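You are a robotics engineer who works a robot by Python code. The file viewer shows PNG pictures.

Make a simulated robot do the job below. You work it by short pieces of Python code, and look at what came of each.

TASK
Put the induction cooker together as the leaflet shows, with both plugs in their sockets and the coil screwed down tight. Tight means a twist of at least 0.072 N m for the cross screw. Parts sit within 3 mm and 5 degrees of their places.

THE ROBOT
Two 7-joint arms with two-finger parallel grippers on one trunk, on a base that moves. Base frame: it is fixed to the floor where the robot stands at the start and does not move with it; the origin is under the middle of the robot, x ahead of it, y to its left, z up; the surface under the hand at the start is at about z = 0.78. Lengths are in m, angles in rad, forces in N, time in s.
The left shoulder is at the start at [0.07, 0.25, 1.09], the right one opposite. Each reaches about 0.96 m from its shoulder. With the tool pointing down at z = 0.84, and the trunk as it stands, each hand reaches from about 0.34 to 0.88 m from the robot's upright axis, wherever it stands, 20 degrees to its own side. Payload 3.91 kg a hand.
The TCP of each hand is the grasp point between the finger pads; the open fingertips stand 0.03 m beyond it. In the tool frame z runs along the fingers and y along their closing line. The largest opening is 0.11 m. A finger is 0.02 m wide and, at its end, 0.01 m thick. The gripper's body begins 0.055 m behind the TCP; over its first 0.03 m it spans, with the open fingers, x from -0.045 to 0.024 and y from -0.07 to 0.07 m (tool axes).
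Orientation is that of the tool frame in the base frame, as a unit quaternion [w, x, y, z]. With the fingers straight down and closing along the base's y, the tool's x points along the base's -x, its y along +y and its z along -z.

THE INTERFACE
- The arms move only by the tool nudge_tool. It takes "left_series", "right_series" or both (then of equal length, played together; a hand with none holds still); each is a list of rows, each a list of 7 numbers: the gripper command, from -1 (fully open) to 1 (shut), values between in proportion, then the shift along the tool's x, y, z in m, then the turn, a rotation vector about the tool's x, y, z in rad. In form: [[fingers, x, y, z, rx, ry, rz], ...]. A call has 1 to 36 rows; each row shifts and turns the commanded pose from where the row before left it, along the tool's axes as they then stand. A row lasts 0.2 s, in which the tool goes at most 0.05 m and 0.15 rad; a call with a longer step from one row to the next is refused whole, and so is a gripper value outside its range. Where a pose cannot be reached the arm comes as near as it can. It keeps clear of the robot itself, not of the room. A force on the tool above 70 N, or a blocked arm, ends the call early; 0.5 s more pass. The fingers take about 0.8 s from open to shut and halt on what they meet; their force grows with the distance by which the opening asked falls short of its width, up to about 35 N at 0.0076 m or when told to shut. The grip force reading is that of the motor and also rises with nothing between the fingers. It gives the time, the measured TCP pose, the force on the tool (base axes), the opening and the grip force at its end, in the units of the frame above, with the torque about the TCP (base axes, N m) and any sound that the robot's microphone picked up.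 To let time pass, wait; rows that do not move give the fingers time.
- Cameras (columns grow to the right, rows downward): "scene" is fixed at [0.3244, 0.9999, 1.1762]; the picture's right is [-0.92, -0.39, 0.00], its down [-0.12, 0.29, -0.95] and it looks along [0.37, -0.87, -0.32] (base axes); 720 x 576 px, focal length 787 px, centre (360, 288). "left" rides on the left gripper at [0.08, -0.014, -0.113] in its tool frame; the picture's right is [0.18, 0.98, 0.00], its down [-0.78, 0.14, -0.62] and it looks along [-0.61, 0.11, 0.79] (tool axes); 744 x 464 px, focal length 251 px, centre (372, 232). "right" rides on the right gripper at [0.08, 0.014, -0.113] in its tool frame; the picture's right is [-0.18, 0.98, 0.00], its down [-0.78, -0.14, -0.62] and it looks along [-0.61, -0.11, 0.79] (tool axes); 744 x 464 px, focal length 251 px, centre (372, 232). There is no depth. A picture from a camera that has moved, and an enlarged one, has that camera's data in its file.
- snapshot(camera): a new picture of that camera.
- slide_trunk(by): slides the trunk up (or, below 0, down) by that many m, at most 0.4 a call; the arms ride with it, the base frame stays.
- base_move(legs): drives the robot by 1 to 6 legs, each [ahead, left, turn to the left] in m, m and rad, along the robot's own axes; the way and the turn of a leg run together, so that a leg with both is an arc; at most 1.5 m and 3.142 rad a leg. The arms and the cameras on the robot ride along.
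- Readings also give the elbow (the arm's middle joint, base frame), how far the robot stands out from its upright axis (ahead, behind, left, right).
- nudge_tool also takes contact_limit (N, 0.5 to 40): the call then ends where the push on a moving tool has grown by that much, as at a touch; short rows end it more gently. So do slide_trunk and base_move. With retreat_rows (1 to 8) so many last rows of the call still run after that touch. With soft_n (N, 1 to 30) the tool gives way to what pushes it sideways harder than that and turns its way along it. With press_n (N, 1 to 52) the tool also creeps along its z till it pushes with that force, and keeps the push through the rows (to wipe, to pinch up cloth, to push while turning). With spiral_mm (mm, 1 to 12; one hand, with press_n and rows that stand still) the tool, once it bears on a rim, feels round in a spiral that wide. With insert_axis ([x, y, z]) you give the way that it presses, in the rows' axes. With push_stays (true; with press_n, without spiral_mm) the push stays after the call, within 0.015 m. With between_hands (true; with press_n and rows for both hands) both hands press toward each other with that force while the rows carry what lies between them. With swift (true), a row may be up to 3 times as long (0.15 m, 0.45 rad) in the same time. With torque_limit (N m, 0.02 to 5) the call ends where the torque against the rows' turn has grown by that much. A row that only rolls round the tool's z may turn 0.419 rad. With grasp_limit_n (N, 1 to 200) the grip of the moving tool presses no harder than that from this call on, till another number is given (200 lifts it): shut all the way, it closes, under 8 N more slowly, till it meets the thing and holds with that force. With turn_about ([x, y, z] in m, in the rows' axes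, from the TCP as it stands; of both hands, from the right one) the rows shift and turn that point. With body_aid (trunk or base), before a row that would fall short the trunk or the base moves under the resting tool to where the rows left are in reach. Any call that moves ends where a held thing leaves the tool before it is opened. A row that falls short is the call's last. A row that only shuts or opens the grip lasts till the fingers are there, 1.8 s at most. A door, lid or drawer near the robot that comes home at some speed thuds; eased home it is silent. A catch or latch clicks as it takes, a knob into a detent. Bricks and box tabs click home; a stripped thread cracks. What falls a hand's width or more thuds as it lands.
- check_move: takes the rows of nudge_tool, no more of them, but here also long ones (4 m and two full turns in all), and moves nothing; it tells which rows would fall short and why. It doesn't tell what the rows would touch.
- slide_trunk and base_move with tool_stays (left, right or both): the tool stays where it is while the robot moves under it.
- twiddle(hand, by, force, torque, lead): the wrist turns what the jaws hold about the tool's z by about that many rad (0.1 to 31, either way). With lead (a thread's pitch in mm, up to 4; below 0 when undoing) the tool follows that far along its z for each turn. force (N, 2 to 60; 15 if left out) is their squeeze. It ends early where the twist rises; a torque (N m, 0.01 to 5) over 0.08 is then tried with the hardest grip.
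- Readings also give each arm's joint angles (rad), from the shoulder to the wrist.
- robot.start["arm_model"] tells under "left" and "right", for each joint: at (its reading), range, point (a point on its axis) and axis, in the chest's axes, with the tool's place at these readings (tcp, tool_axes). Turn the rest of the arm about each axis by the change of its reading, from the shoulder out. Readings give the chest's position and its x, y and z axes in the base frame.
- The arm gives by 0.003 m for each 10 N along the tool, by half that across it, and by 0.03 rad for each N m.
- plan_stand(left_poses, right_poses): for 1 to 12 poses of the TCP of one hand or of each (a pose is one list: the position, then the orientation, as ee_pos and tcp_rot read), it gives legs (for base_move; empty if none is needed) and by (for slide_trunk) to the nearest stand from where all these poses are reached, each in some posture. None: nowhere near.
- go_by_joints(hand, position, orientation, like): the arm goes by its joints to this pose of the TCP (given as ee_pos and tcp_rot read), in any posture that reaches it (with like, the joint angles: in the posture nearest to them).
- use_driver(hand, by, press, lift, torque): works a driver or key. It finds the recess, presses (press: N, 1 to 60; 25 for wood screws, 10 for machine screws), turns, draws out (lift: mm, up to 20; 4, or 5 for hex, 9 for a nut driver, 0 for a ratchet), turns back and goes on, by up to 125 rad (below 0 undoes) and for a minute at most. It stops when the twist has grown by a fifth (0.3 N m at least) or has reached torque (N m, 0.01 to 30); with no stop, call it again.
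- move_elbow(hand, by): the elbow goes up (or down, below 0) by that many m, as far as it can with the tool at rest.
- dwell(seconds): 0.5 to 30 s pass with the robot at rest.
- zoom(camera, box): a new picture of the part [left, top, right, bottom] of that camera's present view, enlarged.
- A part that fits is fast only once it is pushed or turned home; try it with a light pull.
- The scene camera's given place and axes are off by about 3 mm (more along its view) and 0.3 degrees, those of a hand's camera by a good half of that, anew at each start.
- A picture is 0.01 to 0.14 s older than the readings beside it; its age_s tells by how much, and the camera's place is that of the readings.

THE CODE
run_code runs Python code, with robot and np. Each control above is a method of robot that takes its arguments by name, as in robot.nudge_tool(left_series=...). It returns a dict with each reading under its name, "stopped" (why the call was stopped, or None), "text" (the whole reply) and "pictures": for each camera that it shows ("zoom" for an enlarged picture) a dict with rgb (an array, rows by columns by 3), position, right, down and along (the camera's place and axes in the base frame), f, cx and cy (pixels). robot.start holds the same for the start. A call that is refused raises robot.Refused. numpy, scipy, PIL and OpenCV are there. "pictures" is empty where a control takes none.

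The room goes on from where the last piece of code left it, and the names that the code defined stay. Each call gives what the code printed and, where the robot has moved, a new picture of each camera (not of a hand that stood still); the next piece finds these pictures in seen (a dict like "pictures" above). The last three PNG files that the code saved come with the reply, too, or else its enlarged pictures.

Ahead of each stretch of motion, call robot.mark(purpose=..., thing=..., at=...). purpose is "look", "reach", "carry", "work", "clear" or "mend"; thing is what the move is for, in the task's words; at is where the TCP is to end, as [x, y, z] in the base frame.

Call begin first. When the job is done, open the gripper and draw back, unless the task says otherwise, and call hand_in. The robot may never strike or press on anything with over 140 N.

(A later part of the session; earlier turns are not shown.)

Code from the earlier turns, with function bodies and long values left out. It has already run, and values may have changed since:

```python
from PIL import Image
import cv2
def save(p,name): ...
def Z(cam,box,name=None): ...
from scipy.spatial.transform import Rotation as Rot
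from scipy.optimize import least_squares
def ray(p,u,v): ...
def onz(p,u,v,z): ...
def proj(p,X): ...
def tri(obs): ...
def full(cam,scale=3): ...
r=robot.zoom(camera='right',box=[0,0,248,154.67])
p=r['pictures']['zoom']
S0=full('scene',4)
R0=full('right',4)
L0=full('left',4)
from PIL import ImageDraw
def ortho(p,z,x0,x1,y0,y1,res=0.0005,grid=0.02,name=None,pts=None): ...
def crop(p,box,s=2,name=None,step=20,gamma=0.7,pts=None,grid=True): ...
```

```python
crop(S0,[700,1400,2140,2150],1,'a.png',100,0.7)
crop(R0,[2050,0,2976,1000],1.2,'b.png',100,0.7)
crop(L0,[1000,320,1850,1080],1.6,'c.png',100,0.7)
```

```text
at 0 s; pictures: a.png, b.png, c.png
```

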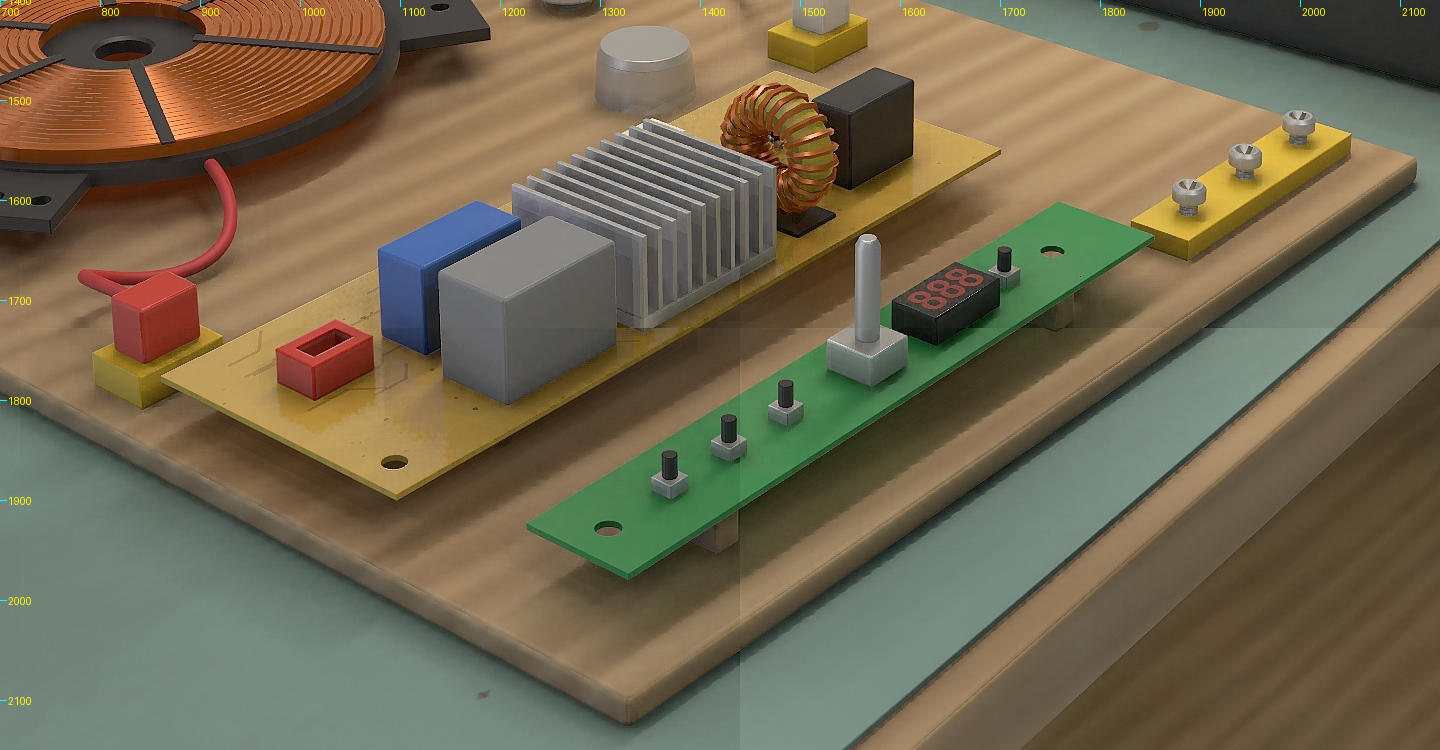

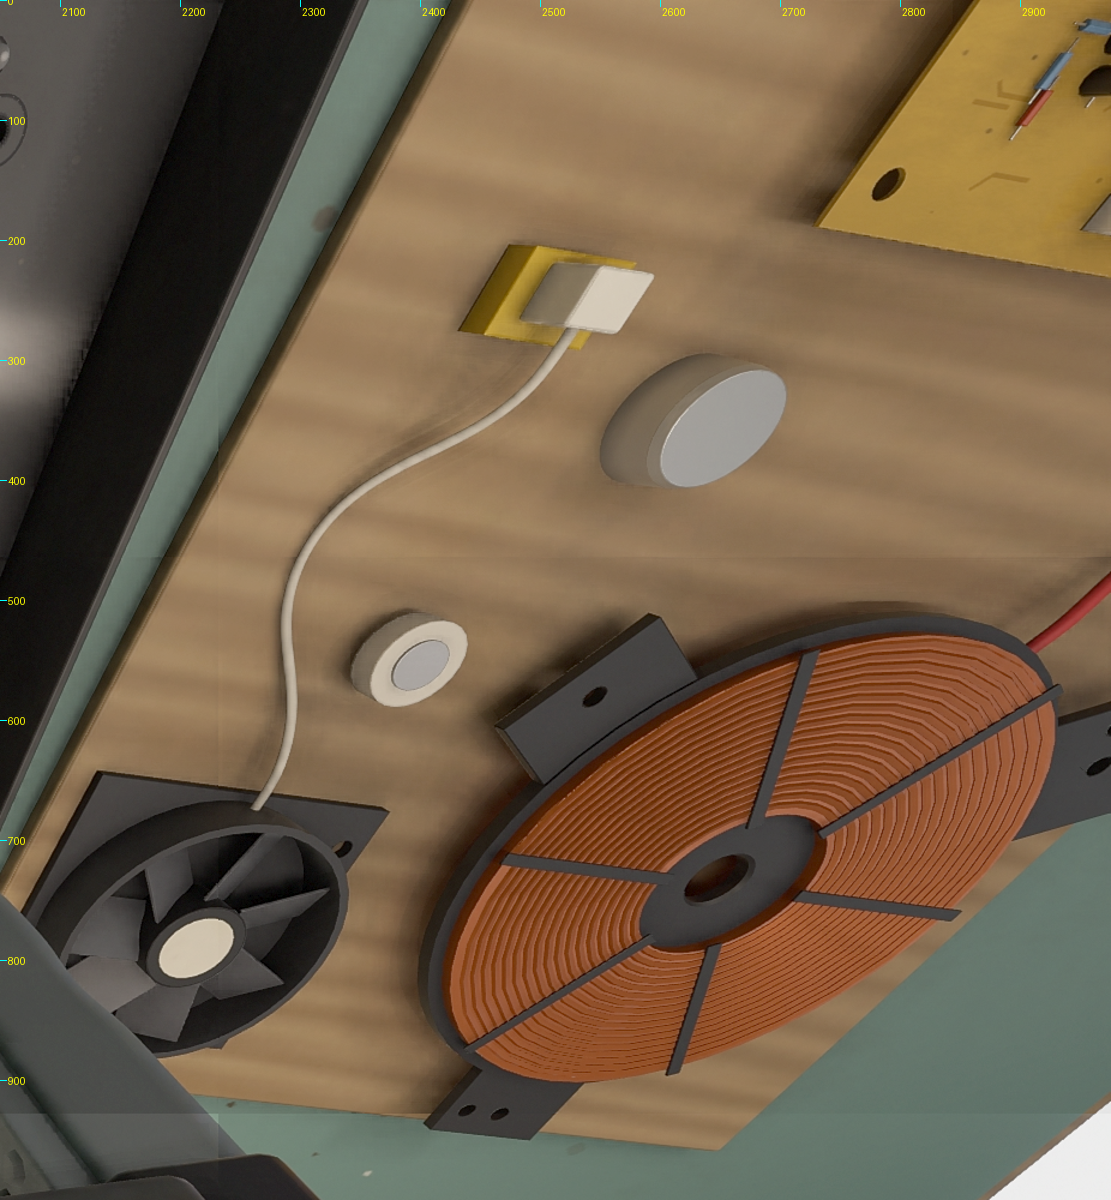

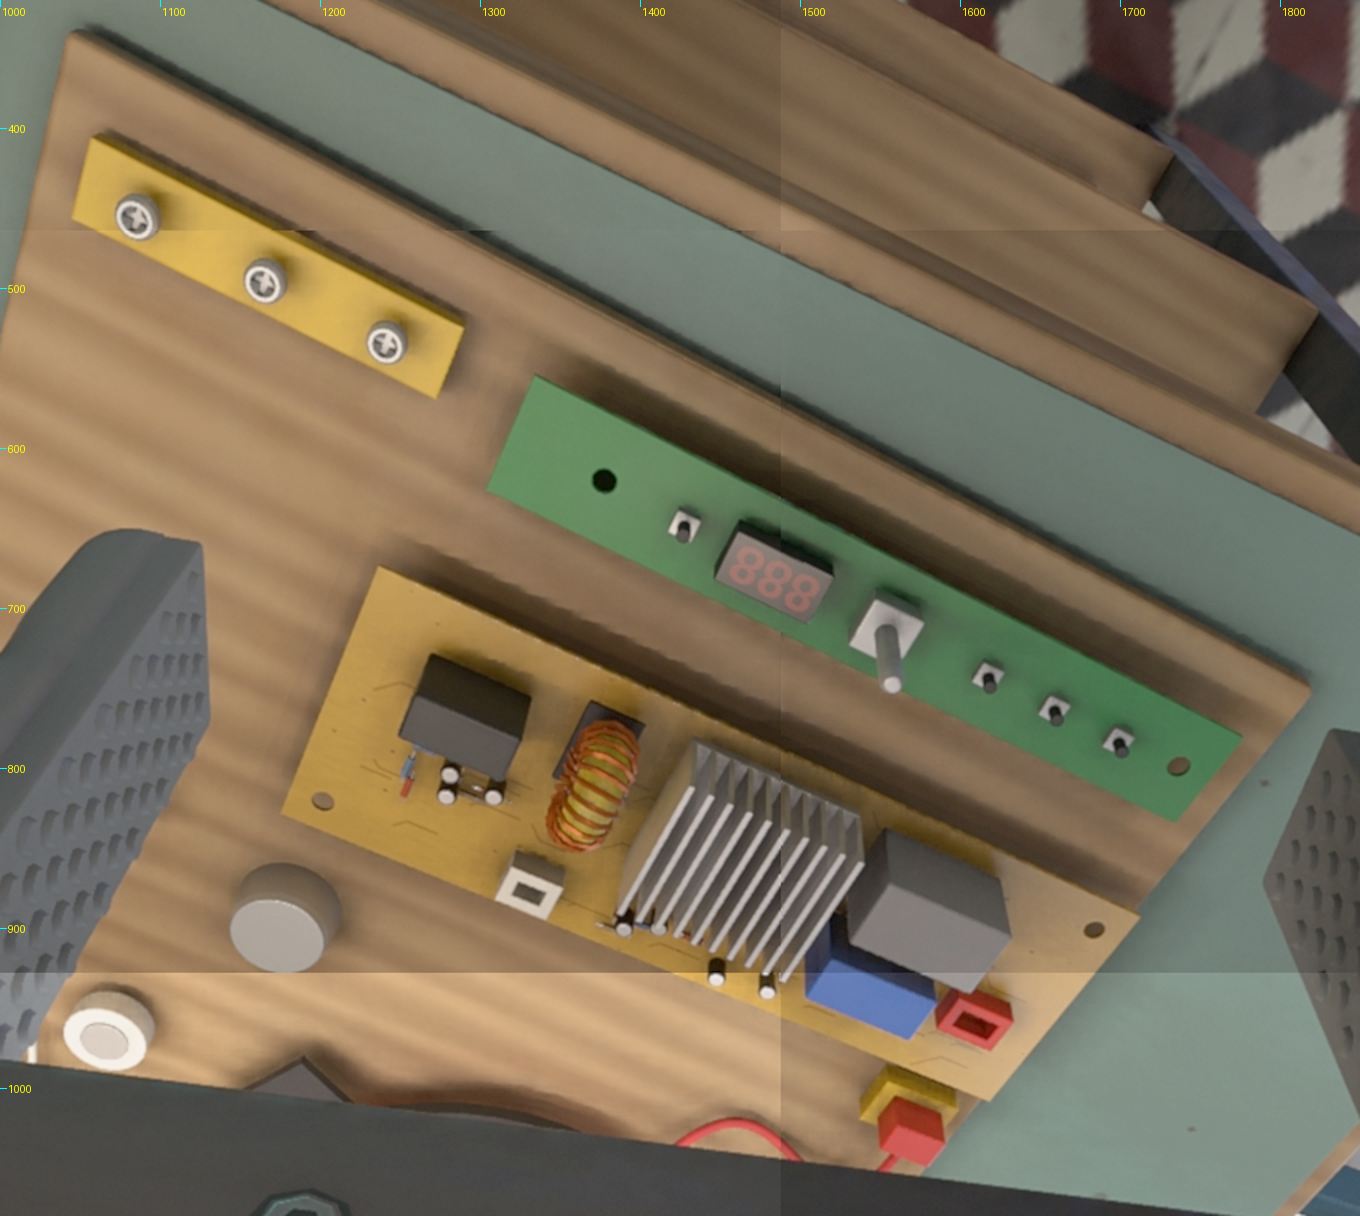

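```python
crop(S0,[230,1170,1630,1850],1,'a.png',100,0.7)
crop(R0,[0,0,1200,1100],1,'b.png',100,0.7)
crop(S0,[1750,750,2880,1200],1.2,'c.png',100,0.6)
```

```text
at 0 s; pictures: a.png, b.png, c.png
```

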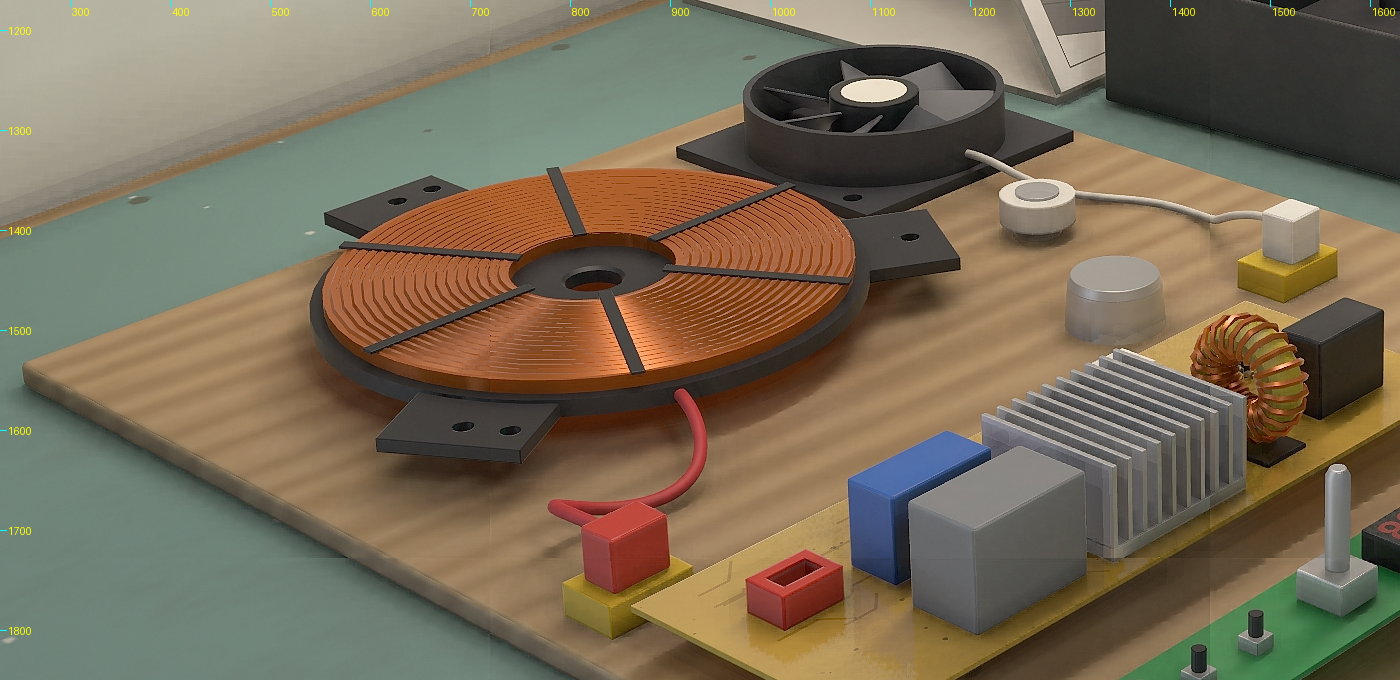

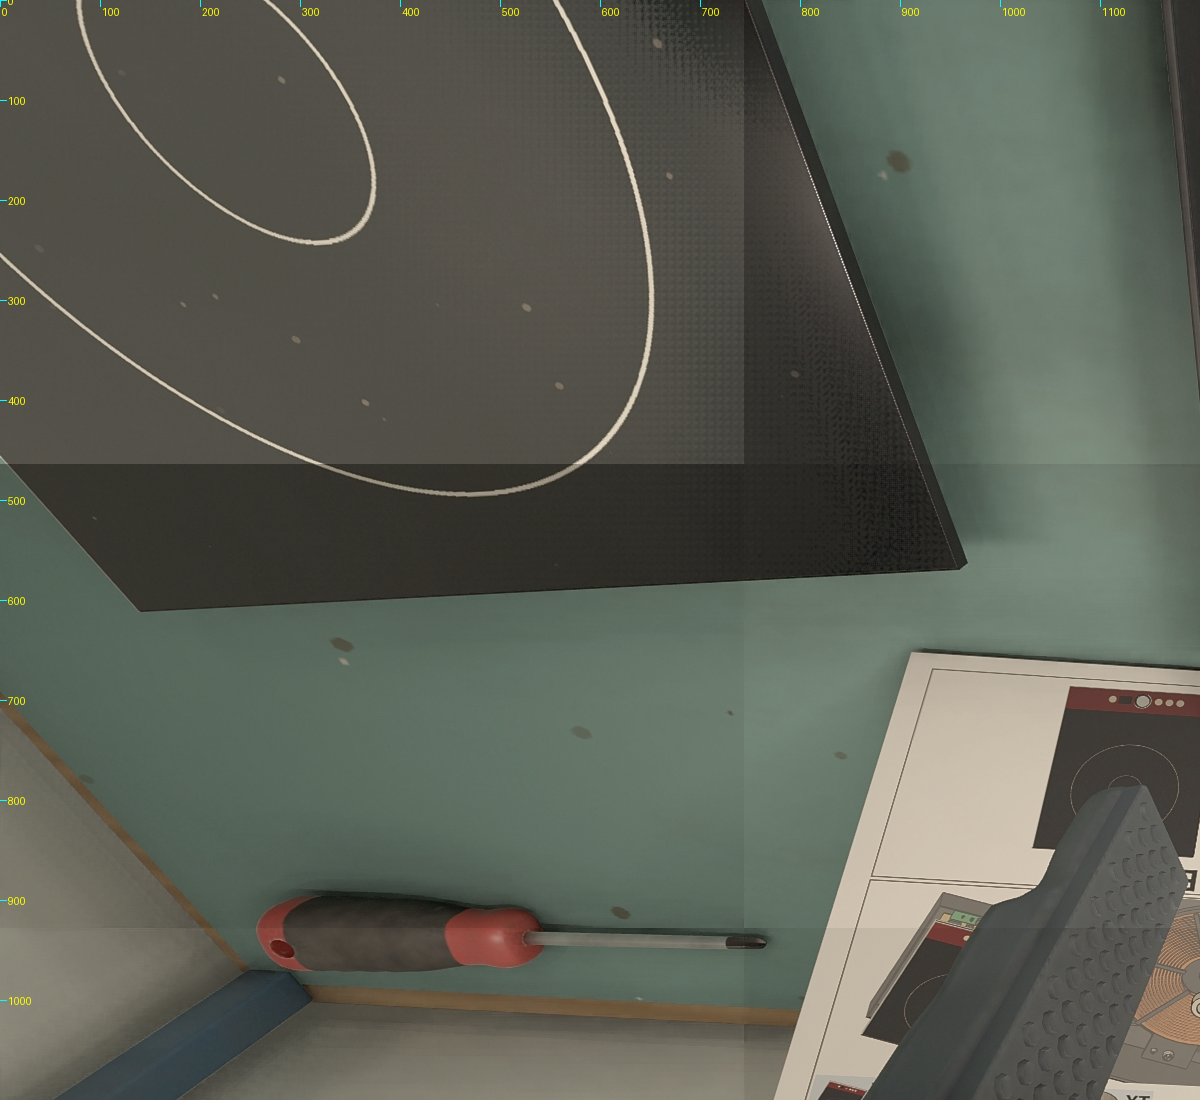

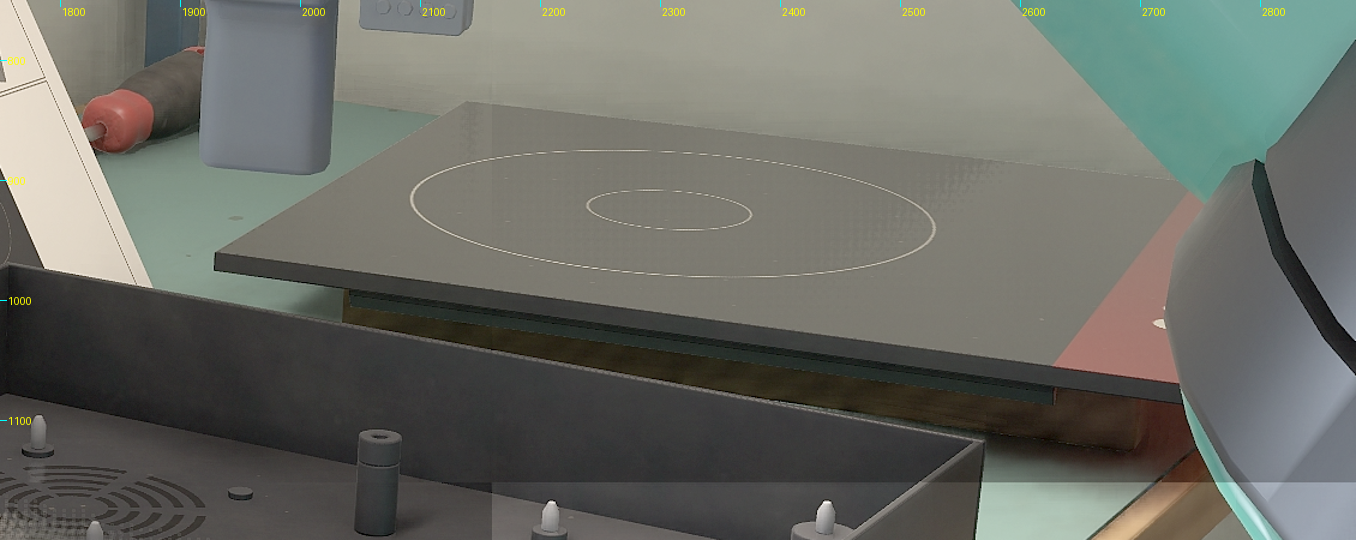

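```python
VIEWS={'S0':('scene',S0),'R0':('right',R0),'L0':('left',L0)}
OBS={}  # name -> list (view,u,v)
def add(view,d,ox=0,oy=0,s=1):
    for k,(u,v) in d.items():
        OBS.setdefault(k,{})[view]=(ox+u/s,oy+v/s)
add('S0',dict(PB=(326,158),pinB=(346,130),PL=(543,295),pinL=(584,274),PR=(766,173),fpin1=(482,157),fpin2=(529,245),fpadBL=(369,238),fpadFR=(650,220),
 ppinR=(909,228),ppadRF=(1065,285),ppadM=(864,351),cpinR=(1138,228),cpinL=(940,370),cmid=(1050,315),hFL=(948,414),hBL=(35,199),hBR=(458,29),hFR=(1271,177),flBR=(456,138),spot=(549,486)),1300,940)
add('R0',dict(PR=(272,52),PL=(906,110),pinL=(913,46),PB=(502,623),pinB=(466,630),fpin1=(255,540),fpin2=(529,322),fpadBL=(488,546),fpadFR=(260,272),hBR=(89,697),flBR=(121,638),spot=(1181,182)),1140,0)
add('L0',dict(PR=(56,446),PL=(625,647),pinL=(586,619),PB=(429,861),pinB=(375,861),fpin1=(208,732),fpin2=(415,664),fpadBL=(466,792),fpadFR=(179,551),ppadM=(379,298),cpinL=(601,229),cmid=(244,57),hFL=(777,225),flBR=(123,760),spot=(867,584),ppinL=(716,359),ppadLB=(733,526)))
add('S0',dict(pbHL=(394,462),pbFL=(397,495),pbBL=(162,377),pbFR=(1001,151),pbBR=(776,71),cbHL=(608,527),cbHR=(1052,251),cbFL=(629,573),cbBL=(527,524),cbBR=(1059,202),cbFR=(1154,237),shaft=(867,238),
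 sc1=(1298,118),sc2=(1245,151),sc3=(1189,187),knob=(645,44),rsock=(325,343),btn1=(669,453),btn2=(729,417),btn3=(786,382),btn4=(1004,249),rplug=(155,290),hsFL=(644,235),hsBL=(513,185),hsFR=(775,168),gcFL=(504,297),gcBL=(440,267),gcFR=(614,241)),700,1400)
add('L0',dict(pbHL=(1094,930),pbFL=(1139,917),pbBL=(990,1101),pbFR=(379,566),pbBR=(281,812),pbHR=(322,801),cbHL=(1179,766),cbHR=(604,481),cbFL=(1243,737),cbBL=(1177,822),cbBR=(485,489),cbFR=(535,375),shaft=(892,685),
 sc1=(136,218),sc2=(264,283),sc3=(386,344),knob=(278,935),rsock=(973,1022),btn1=(1122,751),btn2=(1057,718),btn3=(990,685),btn4=(684,535),sensor=(104,1041),rplug=(913,1142),wsock=(529,893),hsFL=(862,864),hsBL=(783,980),hsFR=(691,789),gcFL=(1011,936),gcBL=(971,992),gcFR=(881,880)),1000,320,1.6)
add('R0',dict(pbHR=(888,184),pbBR=(816,226),knob=(723,428),sensor=(421,665),wplug=(610,300),fanC=(196,948),fanH=(343,849),fanFR=(99,771),fanFL=(389,811),coHR=(595,697),coC=(719,879),coHB=(500,1113),coPB=(467,1111),coHL=(1099,766)),2050,0,1.2)
add('S0',dict(sensor=(1037,191),wplug=(1291,209),fanC=(874,90),fanH=(852,198),fanFR=(1073,130),coHR=(910,237),coC=(594,277),coHB=(397,201),coPB=(431,189),coHL=(463,426),coPL=(510,430),fanBL=(677,146)),230,1170)
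add('R0',dict(gBL=(959,569),gBR=(140,611),dneck=(526,938)))
add('S0',dict(gBL=(215,253),gBR=(467,101),dneck=(101,130)),1750,750,1.2)
CAL={c:np.zeros(6) for c in['scene','left','right']}
def corr(p,c):
    M=np.array([p['right'],p['down'],p['along']]).T
    U,_,Vt=np.linalg.svd(M);M=U@Vt
    q=dict(p);q['position']=np.array(p['position'])+M@c[:3]
    M2=M@Rot.from_rotvec(c[3:]).as_matrix()
    q['right'],q['down'],q['along']=M2.T
    return q
VC={}
def V(v):
    cam,p=VIEWS[v]
    return corr(p,CAL[cam]+VC.get(v,0))
PT={}
def bundle(verbose=True,sig=1.2):
    names=[k for k in OBS if len(OBS[k])>=2]
    vs=[v for v in VIEWS if VIEWS[v][0]!='scene' and any(v in OBS[k] for k in names)]
    X0=[tri([(V(v),*uv) for v,uv in OBS[k].items()])[0] for k in names]
    cams=['scene','left','right']
    x0=np.concatenate([CAL[c] for c in cams]+[np.zeros(6*len(vs))]+X0)
    byv={v:[(i,OBS[k][v]) for i,k in enumerate(names) if v in OBS[k]] for v in VIEWS}
    byv={v:(np.array([a for a,b in l]),np.array([b for a,b in l])) for v,l in byv.items() if l}
    n0=18+6*len(vs)
    def f(x):
        r=[];P=x[n0:].reshape(-1,3)
        for v,(idx,uv) in byv.items():
            cam,p=VIEWS[v];i=cams.index(cam);c=x[6*i:6*i+6].copy()
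            if v in vs: j=vs.index(v);c=c+x[18+6*j:24+6*j]
            r.append(((proj(corr(p,c),P[idx])-uv)/sig).ravel())
        r.append(x[0:6]/np.array([.003,.003,.005,.005,.005,.005]))
        r.append(x[6:12]/np.array([.0017,.0017,.0025,.003,.003,.003]));r.append(x[12:18]/np.array([.0017,.0017,.0025,.003,.003,.003]))
        r.append(x[18:n0]/np.tile([.0002]*3+[.0007]*3,len(vs)))
        return np.concatenate(r)
    s=least_squares(f,x0,x_scale=0.001,loss='soft_l1',f_scale=2)
    for i,c in enumerate(cams):CAL[c]=s.x[6*i:6*i+6]
    for j,v in enumerate(vs):VC[v]=s.x[18+6*j:24+6*j]
    for i,k in enumerate(names):
        PT[k]=s.x[n0+3*i:n0+3*i+3]
        e=[np.linalg.norm(proj(V(v),PT[k])-uv) for v,uv in OBS[k].items()]
        if verbose is True or (verbose and k in verbose):print(k,PT[k],np.round(e,1))
    print(CAL)
bundle()
```

```text
PB [ 0.6991 -0.0755  0.8167] [1.2 0.9 0.5]
pinB [ 0.6959 -0.0883  0.8248] [0.5 0.3 0.2]
PL [0.5815 0.0392 0.8165] [0.6 1.  1. ]
pinL [0.5686 0.0356 0.8244] [1.  0.8 0.6]
PR [ 0.541  -0.1197  0.8169] [0.8 0.9 0.6]
fpin1 [ 0.6615 -0.1551  0.7988] [0.5 0.9 1.1]
fpin2 [ 0.6139 -0.058   0.7989] [0.4 0.1 0.3]
fpadBL [ 0.6818 -0.0756  0.7872] [0.5 0.1 0.7]
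fpadFR [ 0.5877 -0.1363  0.7874] [0.9 0.3 0.4]
ppadM [ 0.4843 -0.0206  0.7896] [0.5 0.4]
cpinL [0.4448 0.0825 0.8259] [0.3 0.2]
cmid [ 0.4227 -0.0042  0.8171] [0.4 0.3]
hFL [0.434  0.1358 0.8332] [0.7 0.6]
hBR [ 0.6929 -0.2183  0.8325] [1.1 0.9]
flBR [ 0.6914 -0.2151  0.7862] [1.2 0.1 1.2]
spot [0.5567 0.1166 0.7835] [  2.8 256.9   8.9]
pbHL [0.6331 0.4624 0.803 ] [0.2 0.5]
pbFL [0.6262 0.4736 0.8026] [0.5 1.2]
pbBL [0.7019 0.4501 0.8029] [0.5 1. ]
pbFR [0.5582 0.259  0.8029] [0.7 1.1]
pbBR [0.634  0.2346 0.8032] [0.3 0.8 0.4]
cbHL [0.5773 0.4685 0.8033] [0. 0.]
cbHR [0.5274 0.3104 0.8035] [0.3 0.4]
cbFL [0.5661 0.4821 0.803 ] [0.1 0.3]
cbBL [0.5942 0.4737 0.8031] [0.1 0.2]
cbBR [0.5342 0.2831 0.8033] [0.6 0.9]
cbFR [0.5059 0.2924 0.8031] [0.5 0.7]
shaft [0.5504 0.3829 0.8371] [0.2 0.3]
sc1 [0.4889 0.2056 0.8018] [0.3 0.3]
sc2 [0.4972 0.2324 0.8021] [0.1 0.1]
sc3 [0.5056 0.2589 0.8019] [0.1 0.1]
knob [0.6756 0.2338 0.8042] [0.2 0.2 0.3]
rsock [0.6663 0.4346 0.8114] [0.3 0.7]
btn1 [0.5713 0.4493 0.8122] [0.4 0.8]
btn2 [0.5651 0.4302 0.8122] [0.5 0.9]
btn3 [0.5591 0.4112 0.8123] [0.5 0.8]
btn4 [0.5336 0.3307 0.8125] [0.1 0.1]
rplug [0.7169 0.4284 0.8118] [0.7 1.8]
hsFL [0.6053 0.3878 0.8295] [0.4 0.7]
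hsBL [0.6468 0.3748 0.8288] [0.2 0.4]
hsFR [0.5907 0.3414 0.829 ] [1.  1.9]
gcFL [0.6204 0.4311 0.8312] [0.5 1.1]
gcBL [0.64   0.4252 0.832 ] [0.5 1. ]
gcFR [0.6102 0.3938 0.8296] [0.7 1.3]
pbHR [0.6282 0.2458 0.8037] [0.5 0.3]
sensor [0.7263 0.1817 0.8029] [0.5 0.1 0.4]
wplug [0.6391 0.1864 0.8124] [0.1 0.1]
fanC [0.8077 0.1378 0.8097] [0.1 0.1]
fanH [0.7896 0.1869 0.7925] [0.3 0.2]
fanFR [0.7495 0.1052 0.792 ] [2.2 1.8]
coHR [0.744  0.2325 0.8045] [0.5 0.5]
coC [0.8136 0.2961 0.8055] [0.3 0.2]
coHB [0.9042 0.2678 0.8042] [0. 0.]
coPB [0.9007 0.2554 0.8043] [0.7 0.5]
coHL [0.7932 0.3887 0.8042] [0.2 0.1]
gBL [ 0.6387 -0.2935  0.8227] [0.1 0.2]
gBR [ 0.6024 -0.5706  0.8235] [0.4 0.8]
dneck [ 0.7661 -0.5921  0.792 ] [0.1 0.1]
{'scene': array([ 0.0034,  0.0001, -0.0019, -0.0023,  0.0013,  0.0041]), 'left': array([-0.0001,  0.0001,  0.0001, -0.0002,  0.0001,  0.001 ]), 'right': array([ 0.0004,  0.0006,  0.0013,  0.0004, -0.0032, -0.0001])}
at 0 s; pictures: none, as the robot has not moved
```

```python
del OBS['spot']['R0']
bundle(False)
ims=[]
p=Z('scene',[455,365,515,413]);ims.append(p);ZS=p
save(p,'a.png')
p=Z('scene',[170,335,250,399],'b.png');ZC=p
p=Z('right',[55,205,205,270],'c.png')
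print(ZS['f'],ZC['f'])
```

```text
{'scene': array([ 0.0029,  0.0007, -0.0032, -0.0018,  0.0015,  0.0037]), 'left': array([-0.0006,  0.0003, -0.0005,  0.0001,  0.0012,  0.001 ]), 'right': array([ 0.0007,  0.0004,  0.0013, -0.0002, -0.0044,  0.0002])}
9439.5 7079.6
at 0 s; pictures: a.png, b.png, c.png
```

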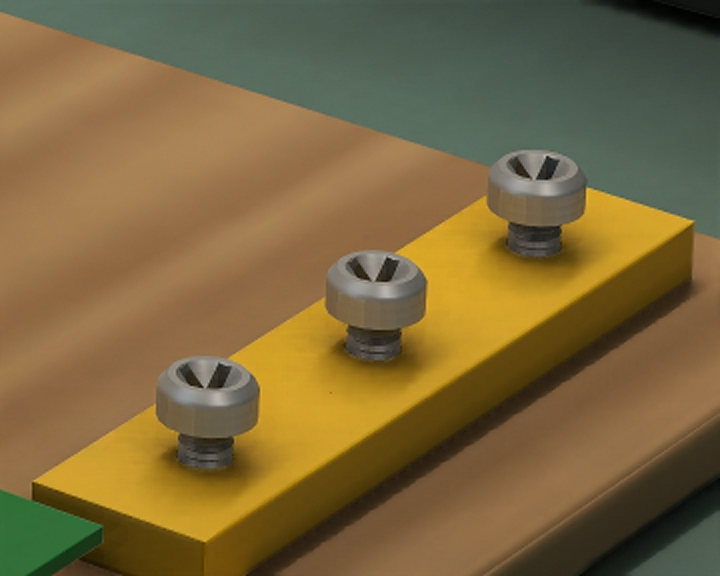

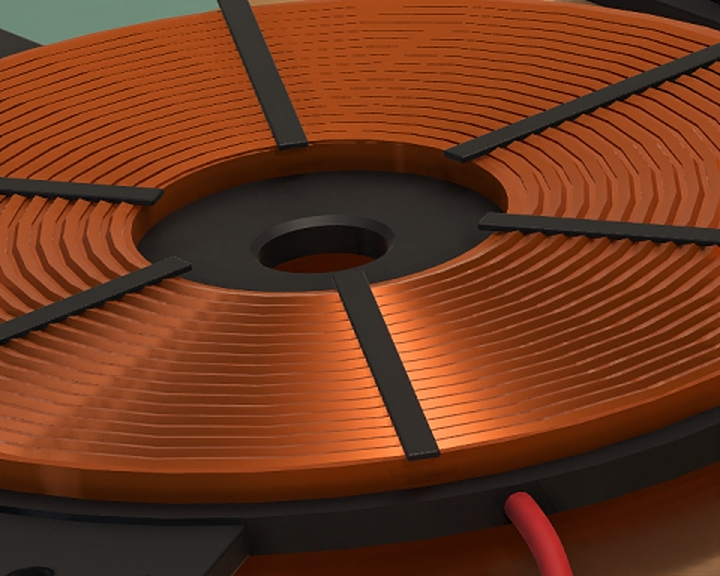

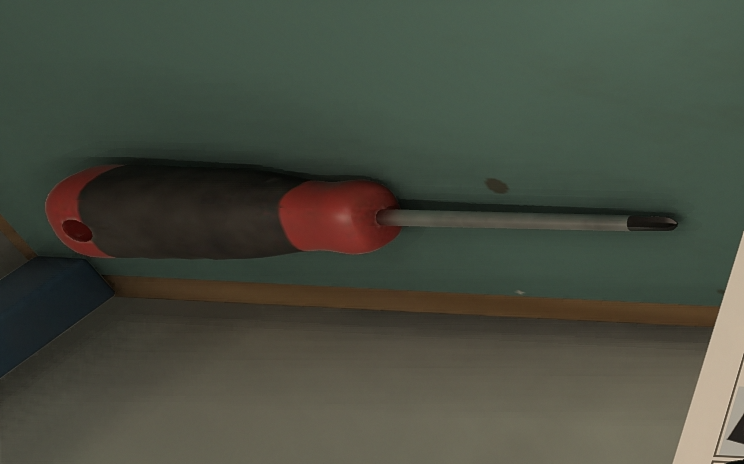

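```python
def yawof(v): return np.degrees(np.arctan2(-v[0],v[1]))   # yaw of a 'left' axis
s0,r0,l0=V('S0'),V('R0'),V('L0')
print('yaw H',yawof(PT['PL']-PT['PR']))
yH=np.radians(yawof(PT['PL']-PT['PR']))
def Rz(a): return np.array([[np.cos(a),-np.sin(a),0],[np.sin(a),np.cos(a),0],[0,0,1]])
OH=(PT['hFL']+PT['hBR'])/2;OH[2]=0
H=lambda X:Rz(yH).T@(np.array(X)-OH)
zp=PT['ppadM'][2]
ex={'ppinL':onz(l0,*OBS['ppinL']['L0'],zp+.0088),'ppinR':onz(s0,*OBS['ppinR']['S0'],zp+.0088),'ppadLB':onz(l0,*OBS['ppadLB']['L0'],zp),'ppadRF':onz(s0,*OBS['ppadRF']['S0'],zp),
 'cpinR':onz(s0,*OBS['cpinR']['S0'],PT['cpinL'][2]),'hBL':onz(s0,*OBS['hBL']['S0'],PT['hFL'][2]),'hFR':onz(s0,*OBS['hFR']['S0'],PT['hFL'][2])}
for k in 'PB pinB PL pinL PR fpin1 fpin2 fpadBL fpadFR ppadM cpinL cmid hFL hBR flBR'.split():print(k,H(PT[k]))
for k in ex:print(k,H(ex[k]),ex[k])
yP=np.radians((yawof(PT['pbFL']-PT['pbFR'])+yawof(PT['pbBL']-PT['pbBR']))/2);OP=(PT['pbFL']+PT['pbFR']+PT['pbBL']+PT['pbBR'])/4
print('power',np.degrees(yP),OP)
for k in 'pbHL pbHR pbFL pbBR rsock hsFL hsBL hsFR gcFL gcBL gcFR'.split():print(k,Rz(yP).T@(PT[k]-OP))
print('wsock',Rz(yP).T@(onz(l0,*OBS['wsock']['L0'],PT['rsock'][2])-OP))
print('table R', [onz(r0,u,v,.78) for u,v in[(0,690),(250,970),(310,985),(795,1010),(315,1003),(790,1025)]])
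print('driver',[onz(r0,u,v,.795) for u,v in[(258,932),(526,938),(767,942)]])
print('table front',[onz(l0,u,v,.78) for u,v in[(600,0),(1400,390),(2115,765)]])
print('floor',[onz(l0,4*u,4*v,0) for u,v in[(570,140),(600,145),(515,140),(478,35),(560,55),(580,62),(744,60),(650,215)]])
ortho(l0,0,-0.1,1.3,-0.2,1.8,0.002,0.1,'a.png')
```

```text
yaw H -14.367844412121885
PB [0.1399 0.0008 0.8167]
pinB [ 0.14   -0.0125  0.8248]
PL [-0.0023  0.0826  0.8165]
pinL [-0.0139  0.0759  0.8245]
PR [-0.0023 -0.0812  0.8171]
fpin1 [ 0.1232 -0.0857  0.7989]
fpin2 [ 0.053  -0.0035  0.799 ]
fpadBL [ 0.1233 -0.0037  0.7872]
fpadFR [ 0.0471 -0.0857  0.7875]
ppadM [-0.0817  0.0001  0.7894]
cpinL [-0.1456  0.0901  0.8256]
cmid [-0.1454  0.0006  0.8168]
hFL [-0.1692  0.1391  0.8328]
hBR [ 0.1692 -0.1391  0.8327]
flBR [ 0.167  -0.1363  0.7862]
ppinL [-0.1118  0.1042  0.7982] [0.481  0.0871 0.7982]
ppinR [-0.0493 -0.1067  0.7982] [ 0.4892 -0.1327  0.7982]
ppadLB [-0.051   0.1043  0.7894] [0.5399 0.0721 0.7894]
ppadRF [-0.1111 -0.1051  0.7894] [ 0.4298 -0.1158  0.7894]
cpinR [-0.1448 -0.0774  0.8256] [ 0.4039 -0.0806  0.8256]
hBL [0.1672 0.1427 0.8328] [0.7608 0.0551 0.8328]
hFR [-0.1692 -0.1394  0.8328] [ 0.3649 -0.1347  0.8328]
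power -17.514577895380143 [0.6304 0.3543 0.8024]
pbHL [-0.0297  0.1042  0.    ]
pbHR [ 0.031  -0.1042  0.001 ]
pbFL [-0.0397  0.1128 -0.0003]
pbBR [ 0.0399 -0.1131  0.0004]
rsock [0.0104 0.0876 0.0085]
hsFL [-0.0337  0.0245  0.0266]
hsBL [0.0098 0.0246 0.0259]
hsFR [-0.0337 -0.0242  0.0261]
gcFL [-0.0324  0.0705  0.0283]
gcBL [-0.0119  0.0708  0.0291]
gcFR [-0.0309  0.0317  0.0267]
wsock [ 0.0278 -0.0447  0.0085]
table R [array([ 0.6241, -0.7204,  0.78  ]), array([ 0.7664, -0.7582,  0.78  ]), array([ 0.7799, -0.7378,  0.78  ]), array([ 0.8377, -0.5102,  0.78  ]), array([ 0.7906, -0.746 ,  0.78  ]), array([ 0.8466, -0.5189,  0.78  ])]
driver [array([ 0.7395, -0.7069,  0.795 ]), array([ 0.7643, -0.5886,  0.795 ]), array([ 0.786 , -0.4811,  0.795 ])]
table front [array([0.3947, 0.0686, 0.78  ]), array([0.4533, 0.3077, 0.78  ]), array([0.5435, 0.6354, 0.78  ])]
floor [array([0.5884, 1.2906, 0.    ]), array([0.584 , 1.4433, 0.    ]), array([0.6337, 1.0413, 0.    ]), array([0.3076, 0.7085, 0.    ]), array([0.3079, 1.0429, 0.    ]), array([0.314 , 1.1332, 0.    ]), array([0.1951, 1.7519, 0.    ]), array([0.8811, 2.0063, 0.    ])]
at 0 s; pictures: a.png
```

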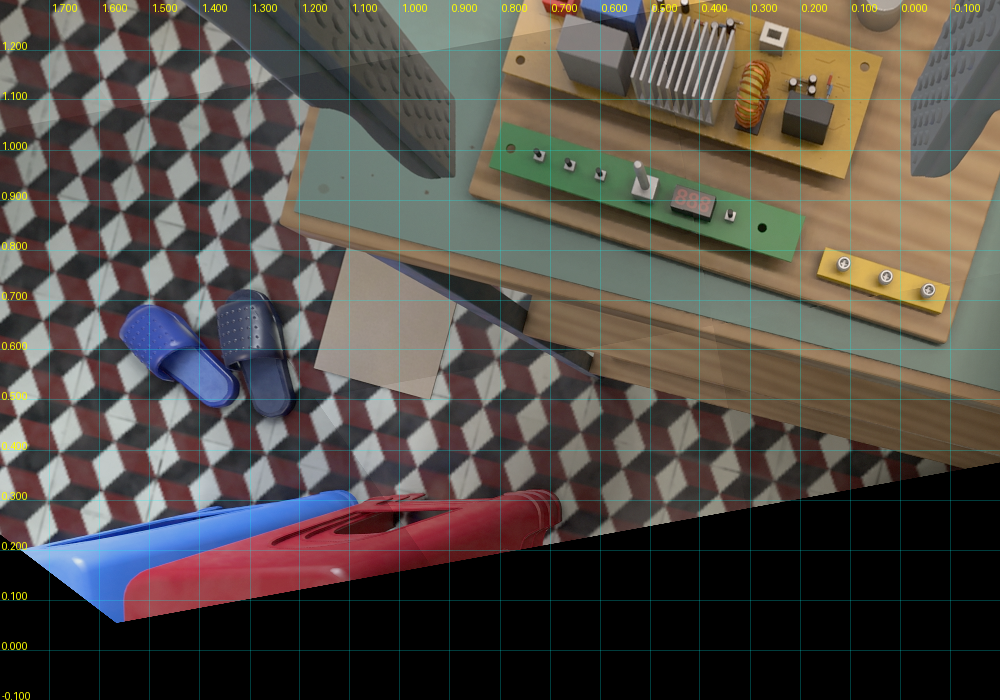

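```python
ST=dict(robot.start)
def q2R(q): return Rot.from_quat([q[1],q[2],q[3],q[0]]).as_matrix()
def R2q(R):
    q=Rot.from_matrix(R).as_quat();return [q[3],q[0],q[1],q[2]]
RD=np.diag([-1.,1,-1])
def Rdown(yaw_deg): return Rz(np.radians(yaw_deg))@RD
def pose(h): return np.array(ST[h+'_ee_pos'],float),q2R(ST[h+'_tcp_rot'])
def gw(w): return float(np.clip(1-w/0.055,-1,1))
GR={'left':-1.,'right':-1.}
def upd(r):
    for k,v in r.items():
        if k not in('pictures','text'):ST[k]=v
    return r
def show(r=None,hs=('left','right')):
    if r is not None: print('stopped:',r['stopped'],'| t',r.get('t'))
    for h in hs:
        p,R=pose(h);M=R@RD.T;e=Rot.from_matrix(M).as_euler('ZYX',degrees=True)
        print(h,p,'ypr',np.round(e,2),'F',ST[h+'_force'],'T',ST[h+'_torque'],'w',ST[h+'_width'],'gf',ST[h+'_gripper_force'],'q',np.round(ST[h+'_joint angles'],2))
    if r is not None:
        for l in r['text'].split('\n'):
            if not any(l.startswith(s) for s in('left_','right_','t:','trunk travel','robot x','stands out','chest ')):print('  >',l)
def dense(p0,R0,g0,wps,blend=0.0):
    "wps: list of (pos,R,grip); returns dense polyline with rounded corners"
    P=[np.array(p0,float)]+[np.array(w[0],float) for w in wps];Rs=[R0]+[w[1] for w in wps];G=[g0]+[w[2] for w in wps]
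    pts=[];
    for i in range(len(wps)):
        rv=Rot.from_matrix(Rs[i].T@Rs[i+1]).as_rotvec()
        L=max(np.linalg.norm(P[i+1]-P[i]),np.linalg.norm(rv)*0.3,1e-4);n=max(2,int(np.ceil(L/0.001)))
        for t in np.arange(n)/n: pts.append((P[i]+t*(P[i+1]-P[i]),Rs[i]@Rot.from_rotvec(rv*t).as_matrix(),G[i]+t*(G[i+1]-G[i])))
    pts.append((P[-1],Rs[-1],G[-1]))
    X=np.array([p[0] for p in pts]);k=int(blend/0.001)
    if k>0:
        Y=X.copy()
        for i in range(len(X)):
            m=min(k,i,len(X)-1-i);Y[i]=X[i-m:i+m+1].mean(0)
        X=Y
    return X,[p[1] for p in pts],np.array([p[2] for p in pts])
def cost(X,Rs,v,w):
    d=np.linalg.norm(np.diff(X,axis=0),axis=1)/v
    a=np.array([np.linalg.norm(Rot.from_matrix(Rs[i].T@Rs[i+1]).as_rotvec()) for i in range(len(Rs)-1)])/w
    return np.concatenate([[0],np.cumsum(np.maximum(d,a)+1e-9)])
def prof(n):
    if n<=3: return np.arange(1,n+1)/n
    v=np.ones(n);v[0]=0.55;v[-1]=0.4
    if n>6:v[-2]=0.75
    return np.cumsum(v)/v.sum()
def sample(X,Rs,G,c,n):
    out=[]
    for s in prof(n)*c[-1]:
        i=min(np.searchsorted(c,s-1e-12),len(c)-1);i=max(i,1);t=(s-c[i-1])/(c[i]-c[i-1])
        out.append((X[i-1]+t*(X[i]-X[i-1]),Rs[i-1]@Rot.from_rotvec(t*Rot.from_matrix(Rs[i-1].T@Rs[i]).as_rotvec()).as_matrix(),G[i-1]+t*(G[i]-G[i-1])))
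    return out
def torows(p,R,seq):
    rows=[]
    for q,Q,g in seq:
        rows.append([float(np.clip(g,-1,1))]+[float(x) for x in R.T@(q-p)]+[float(x) for x in Rot.from_matrix(R.T@Q).as_rotvec()]);p,R=q,Q
    return rows
def plan(L=None,R=None,v=0.04,w=0.13,blend=0.03,n=None,hold=0):
    D={}
    for h,wps in(('left',L),('right',R)):
        if wps is None:continue
        p,Q=pose(h);X,Rs,G=dense(p,Q,GR[h],wps,blend);D[h]=(p,Q,X,Rs,G,cost(X,Rs,v,w))
    c=max(d[5][-1] for d in D.values())
    if n is None:n=max(1,int(np.ceil(c+(1.3 if c>2.5 else 0))))
    out={};seqs={}
    for h,(p,Q,X,Rs,G,cc) in D.items():
        seq=sample(X,Rs,G,cc,n);seq+=[seq[-1]]*hold;out[h+'_series']=torows(p,Q,seq);seqs[h]=seq
    plan.seqs=seqs
    return out
def run(rows,quiet=False,**kw):
    r=upd(robot.nudge_tool(**rows,**kw))
    for h in('left','right'):
        if h+'_series' in rows:GR[h]=rows[h+'_series'][-1][0]
    if not quiet:show(r,[h for h in('left','right') if h+'_series' in rows])
    return r
def chk(rows):
    r=robot.check_move(**rows);print('check:',len(list(rows.values())[0]),'rows;',r['text']);return r
def grip(h,g,n=1,**kw): return run({h+'_series':[[g,0,0,0,0,0,0]]*n},**kw)
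def mark(purpose,thing,at): robot.mark(purpose=purpose,thing=thing,at=[float(x) for x in at])
def fingerpts(h,w=None):
    p,R=pose(h);w=ST[h+'_width'] if w is None else w
    return [p+R@np.array([x,s*(w/2+t),0.03]) for x in(-.01,.01) for s in(-1,1) for t in(0,.01)]
crop(S0,[1700,400,2250,920],2,'a.png',50,0.7,pts=proj(V('S0'),fingerpts('left')+fingerpts('right')))
crop(L0,[900,550,2100,1100],1,'b.png',50,0.7,pts=proj(V('L0'),fingerpts('left')))
crop(R0,[900,550,2100,1100],1,'c.png',50,0.7,pts=proj(V('R0'),fingerpts('right')))
```

```text
at 0 s; pictures: a.png, b.png, c.png
```

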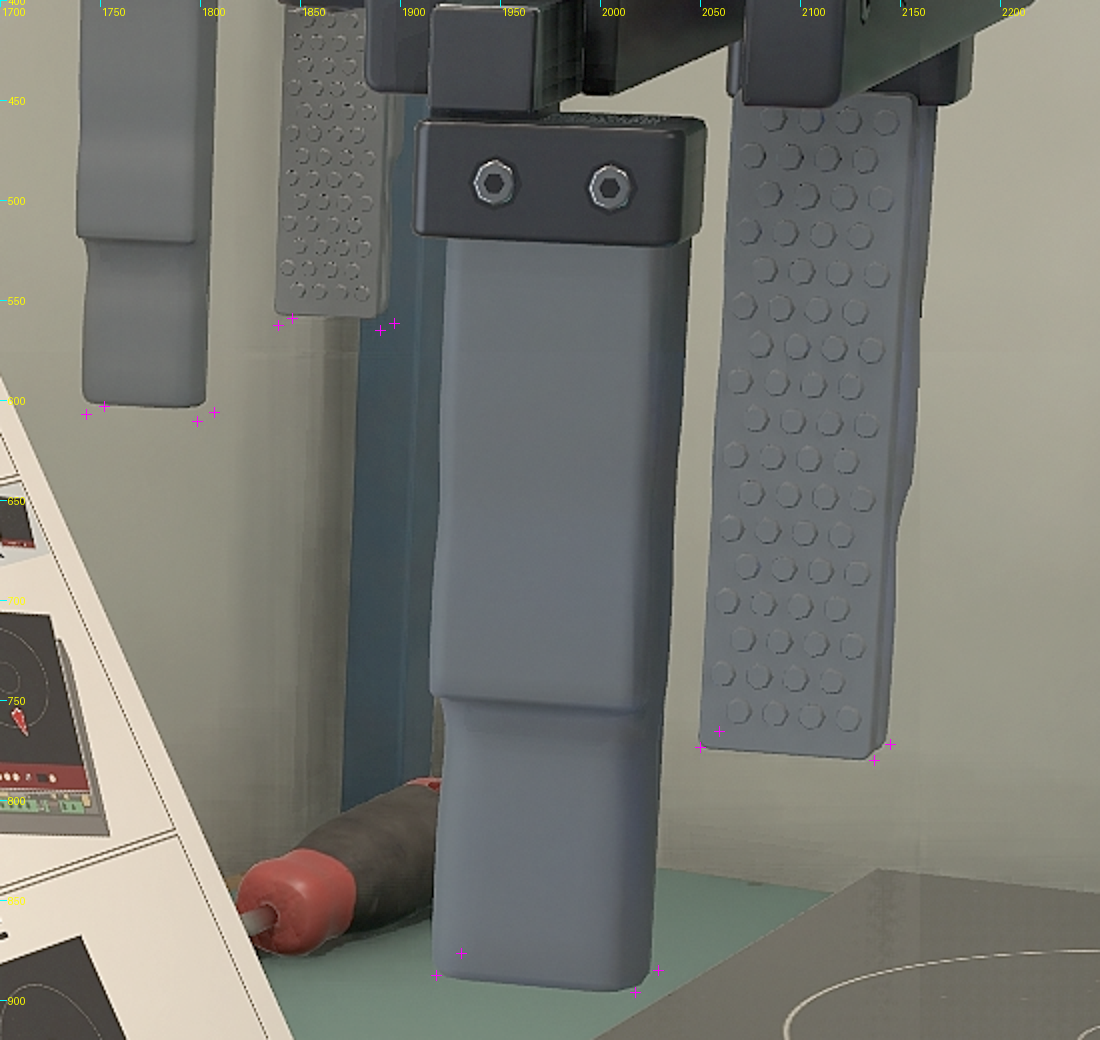

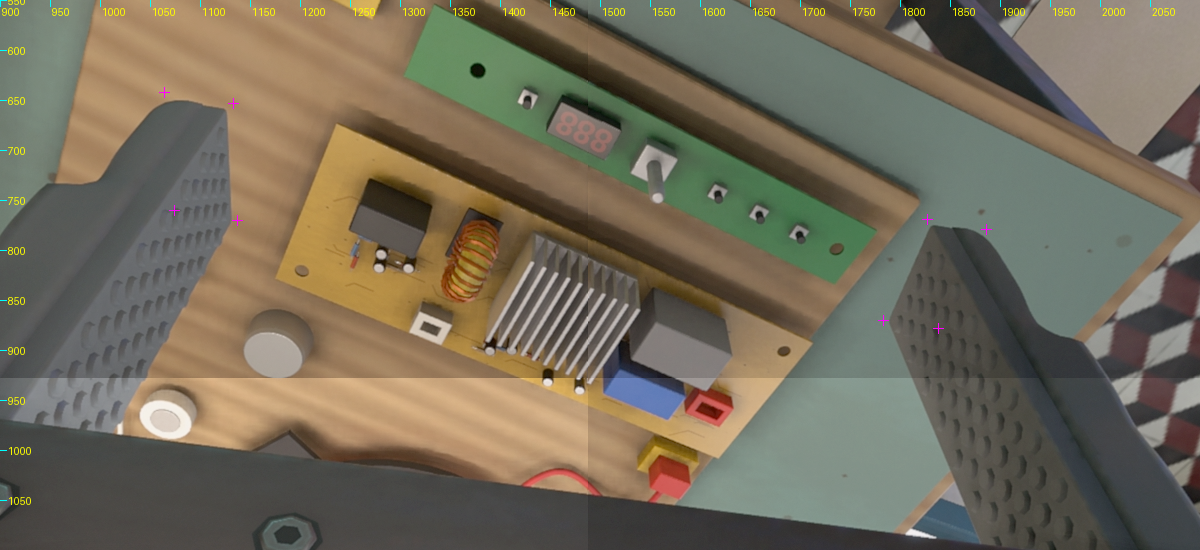

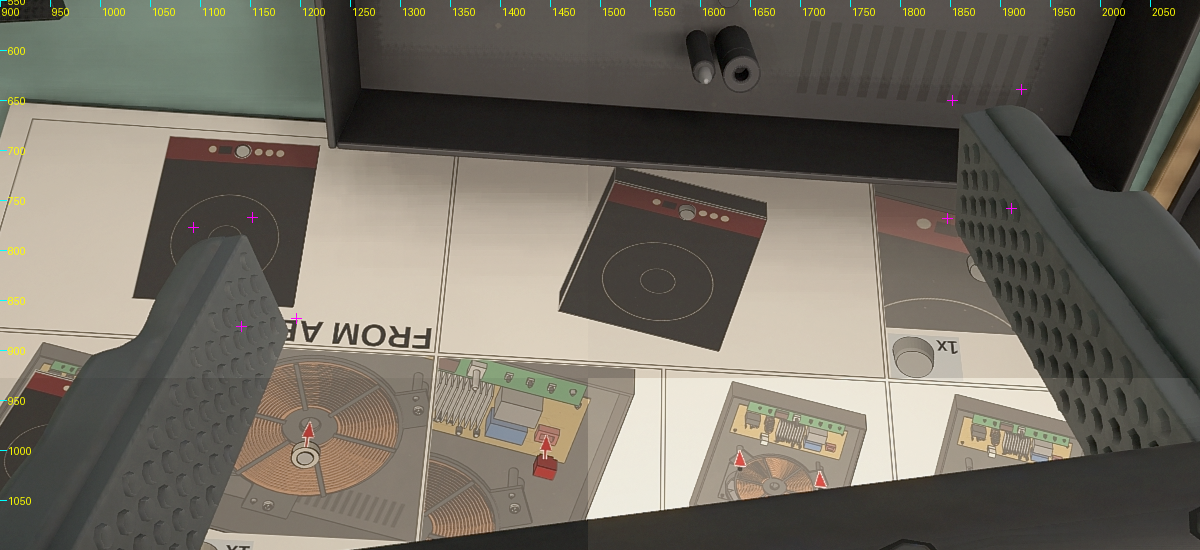

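```python
CTRL=[]
def ctrl(view,h,sx,sy,uv):
    p,R=pose(h);CTRL.append((view,p+R@np.array([sx*.0093,sy*(ST[h+'_width']/2+.0005),.0295]),np.array(uv,float)))
for a in[(1,-1,(1127,660)),(-1,-1,(1132,768)),(1,1,(1833,776)),(-1,1,(1789,871))]:ctrl('L0','left',*a)
for a in[(1,-1,(1145,786)),(-1,-1,(1188,875)),(1,1,(1860,666)),(-1,1,(1857,776))]:ctrl('R0','right',*a)
ctrl('S0','left',-1,-1,(2052,773));ctrl('S0','left',1,-1,(2133,778));ctrl('S0','right',-1,-1,(1839,556));ctrl('S0','right',1,-1,(1888,558))
def bundle(verbose=True,sig=1.2):
    names=[k for k in OBS if len(OBS[k])>=2]
    vs=[v for v in VIEWS if VIEWS[v][0]!='scene' and any(v in OBS[k] for k in names)]
    X0=[tri([(V(v),*uv) for v,uv in OBS[k].items()])[0] for k in names]
    cams=['scene','left','right']
    x0=np.concatenate([CAL[c] for c in cams]+[VC.get(v,np.zeros(6)) for v in vs]+X0)
    byv={v:[(i,OBS[k][v]) for i,k in enumerate(names) if v in OBS[k]] for v in VIEWS}
    byv={v:(np.array([a for a,b in l]),np.array([b for a,b in l])) for v,l in byv.items() if l}
    n0=18+6*len(vs)
    def f(x):
        r=[];P=x[n0:].reshape(-1,3)
        for v,(idx,uv) in byv.items():
            cam,p=VIEWS[v];i=cams.index(cam);c=x[6*i:6*i+6].copy()
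            if v in vs: j=vs.index(v);c=c+x[18+6*j:24+6*j]
            r.append(((proj(corr(p,c),P[idx])-uv)/sig).ravel())
        for v,X,uv in CTRL:
            cam,p=VIEWS[v];i=cams.index(cam);r.append((proj(corr(p,x[6*i:6*i+6]),X)-uv)/3)
        r.append(x[0:6]/np.array([.003,.003,.005,.005,.005,.005]))
        r.append(x[6:12]/np.array([.0017,.0017,.0025,.003,.003,.003]));r.append(x[12:18]/np.array([.0017,.0017,.0025,.003,.003,.003]))
        r.append(x[18:n0]/np.tile([.0003]*3+[.001]*3,len(vs)))
        return np.concatenate(r)
    s=least_squares(f,x0,x_scale=0.001,loss='soft_l1',f_scale=2,max_nfev=25)
    for i,c in enumerate(cams):CAL[c]=s.x[6*i:6*i+6]
    for j,v in enumerate(vs):VC[v]=s.x[18+6*j:24+6*j]
    for i,k in enumerate(names):
        PT[k]=s.x[n0+3*i:n0+3*i+3]
        e=[np.linalg.norm(proj(V(v),PT[k])-uv) for v,uv in OBS[k].items()]
        if verbose is True or (verbose and k in verbose) or max(e)>4:print(k,PT[k],np.round(e,1))
    print(CAL);print({v:VC[v]*1000 for v in vs[-3:]})
bundle(['pbHL','pbHR','PB','PL','PR','hFL','hsFL'])
def frame(pts_l,pts_r): 
    return np.radians(yawof(np.mean([PT[k] for k in pts_l],0)-np.mean([PT[k] for k in pts_r],0)))
yP=frame(['pbFL','pbBL'],['pbFR','pbBR']);OP=(PT['pbFL']+PT['pbFR']+PT['pbBL']+PT['pbBR'])/4
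gP=OP+Rz(yP)@np.array([-0.012,0,0]);gP[2]=0.845
print(gP,np.degrees(yP))
Rp=Rdown(np.degrees(yP)-90)
rows=plan(L=[(gP+[0,0,.075],Rp,gw(.07))]);chk(rows)
mark('reach','power board',gP)
r=run(rows)
```

```text
PB [ 0.6982 -0.075   0.8153] [1.3 1.  0.4]
PL [0.5809 0.0394 0.8155] [0.4 0.5 0.6]
PR [ 0.5402 -0.119   0.816 ] [0.3 0.2 0.2]
hFL [0.4334 0.1358 0.8325] [0.5 0.4]
pbHL [0.6327 0.4626 0.8024] [0.2 0.4]
hsFL [0.6049 0.3879 0.8288] [0.3 0.6]
pbHR [0.6278 0.2458 0.8027] [0.1 0.1]
{'scene': array([ 0.003 , -0.0013, -0.0024, -0.0047,  0.002 ,  0.003 ]), 'left': array([-0.0009,  0.0001,  0.0001,  0.0012,  0.0023,  0.0025]), 'right': array([ 0.0004, -0.0012,  0.0027,  0.0012, -0.0028,  0.0016])}
{'R0': array([ 0.0571,  0.0634, -0.07  ,  0.0065, -0.2062,  0.2743]), 'L0': array([-0.0806, -0.06  , -0.0627,  0.2588,  0.1263,  0.2997])}
[0.6182 0.358  0.845 ] -17.550882177673007
check: 16 rows; every row is in reach
stopped: None | t 4.2
left [0.6186 0.3586 0.9199] ypr [-107.57    0.09    0.07] F [0.7, 0.5, 0.5] T [0.01, -0.01, -0.02] w 0.0699 gf 0.1 q [ 1.39  0.96 -1.3   1.64  1.47 -1.7  -1.22]
  > left joints allow a turn about the tool's z of: [1.745, -4.189]
at 4 s; pictures: scene, left
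```

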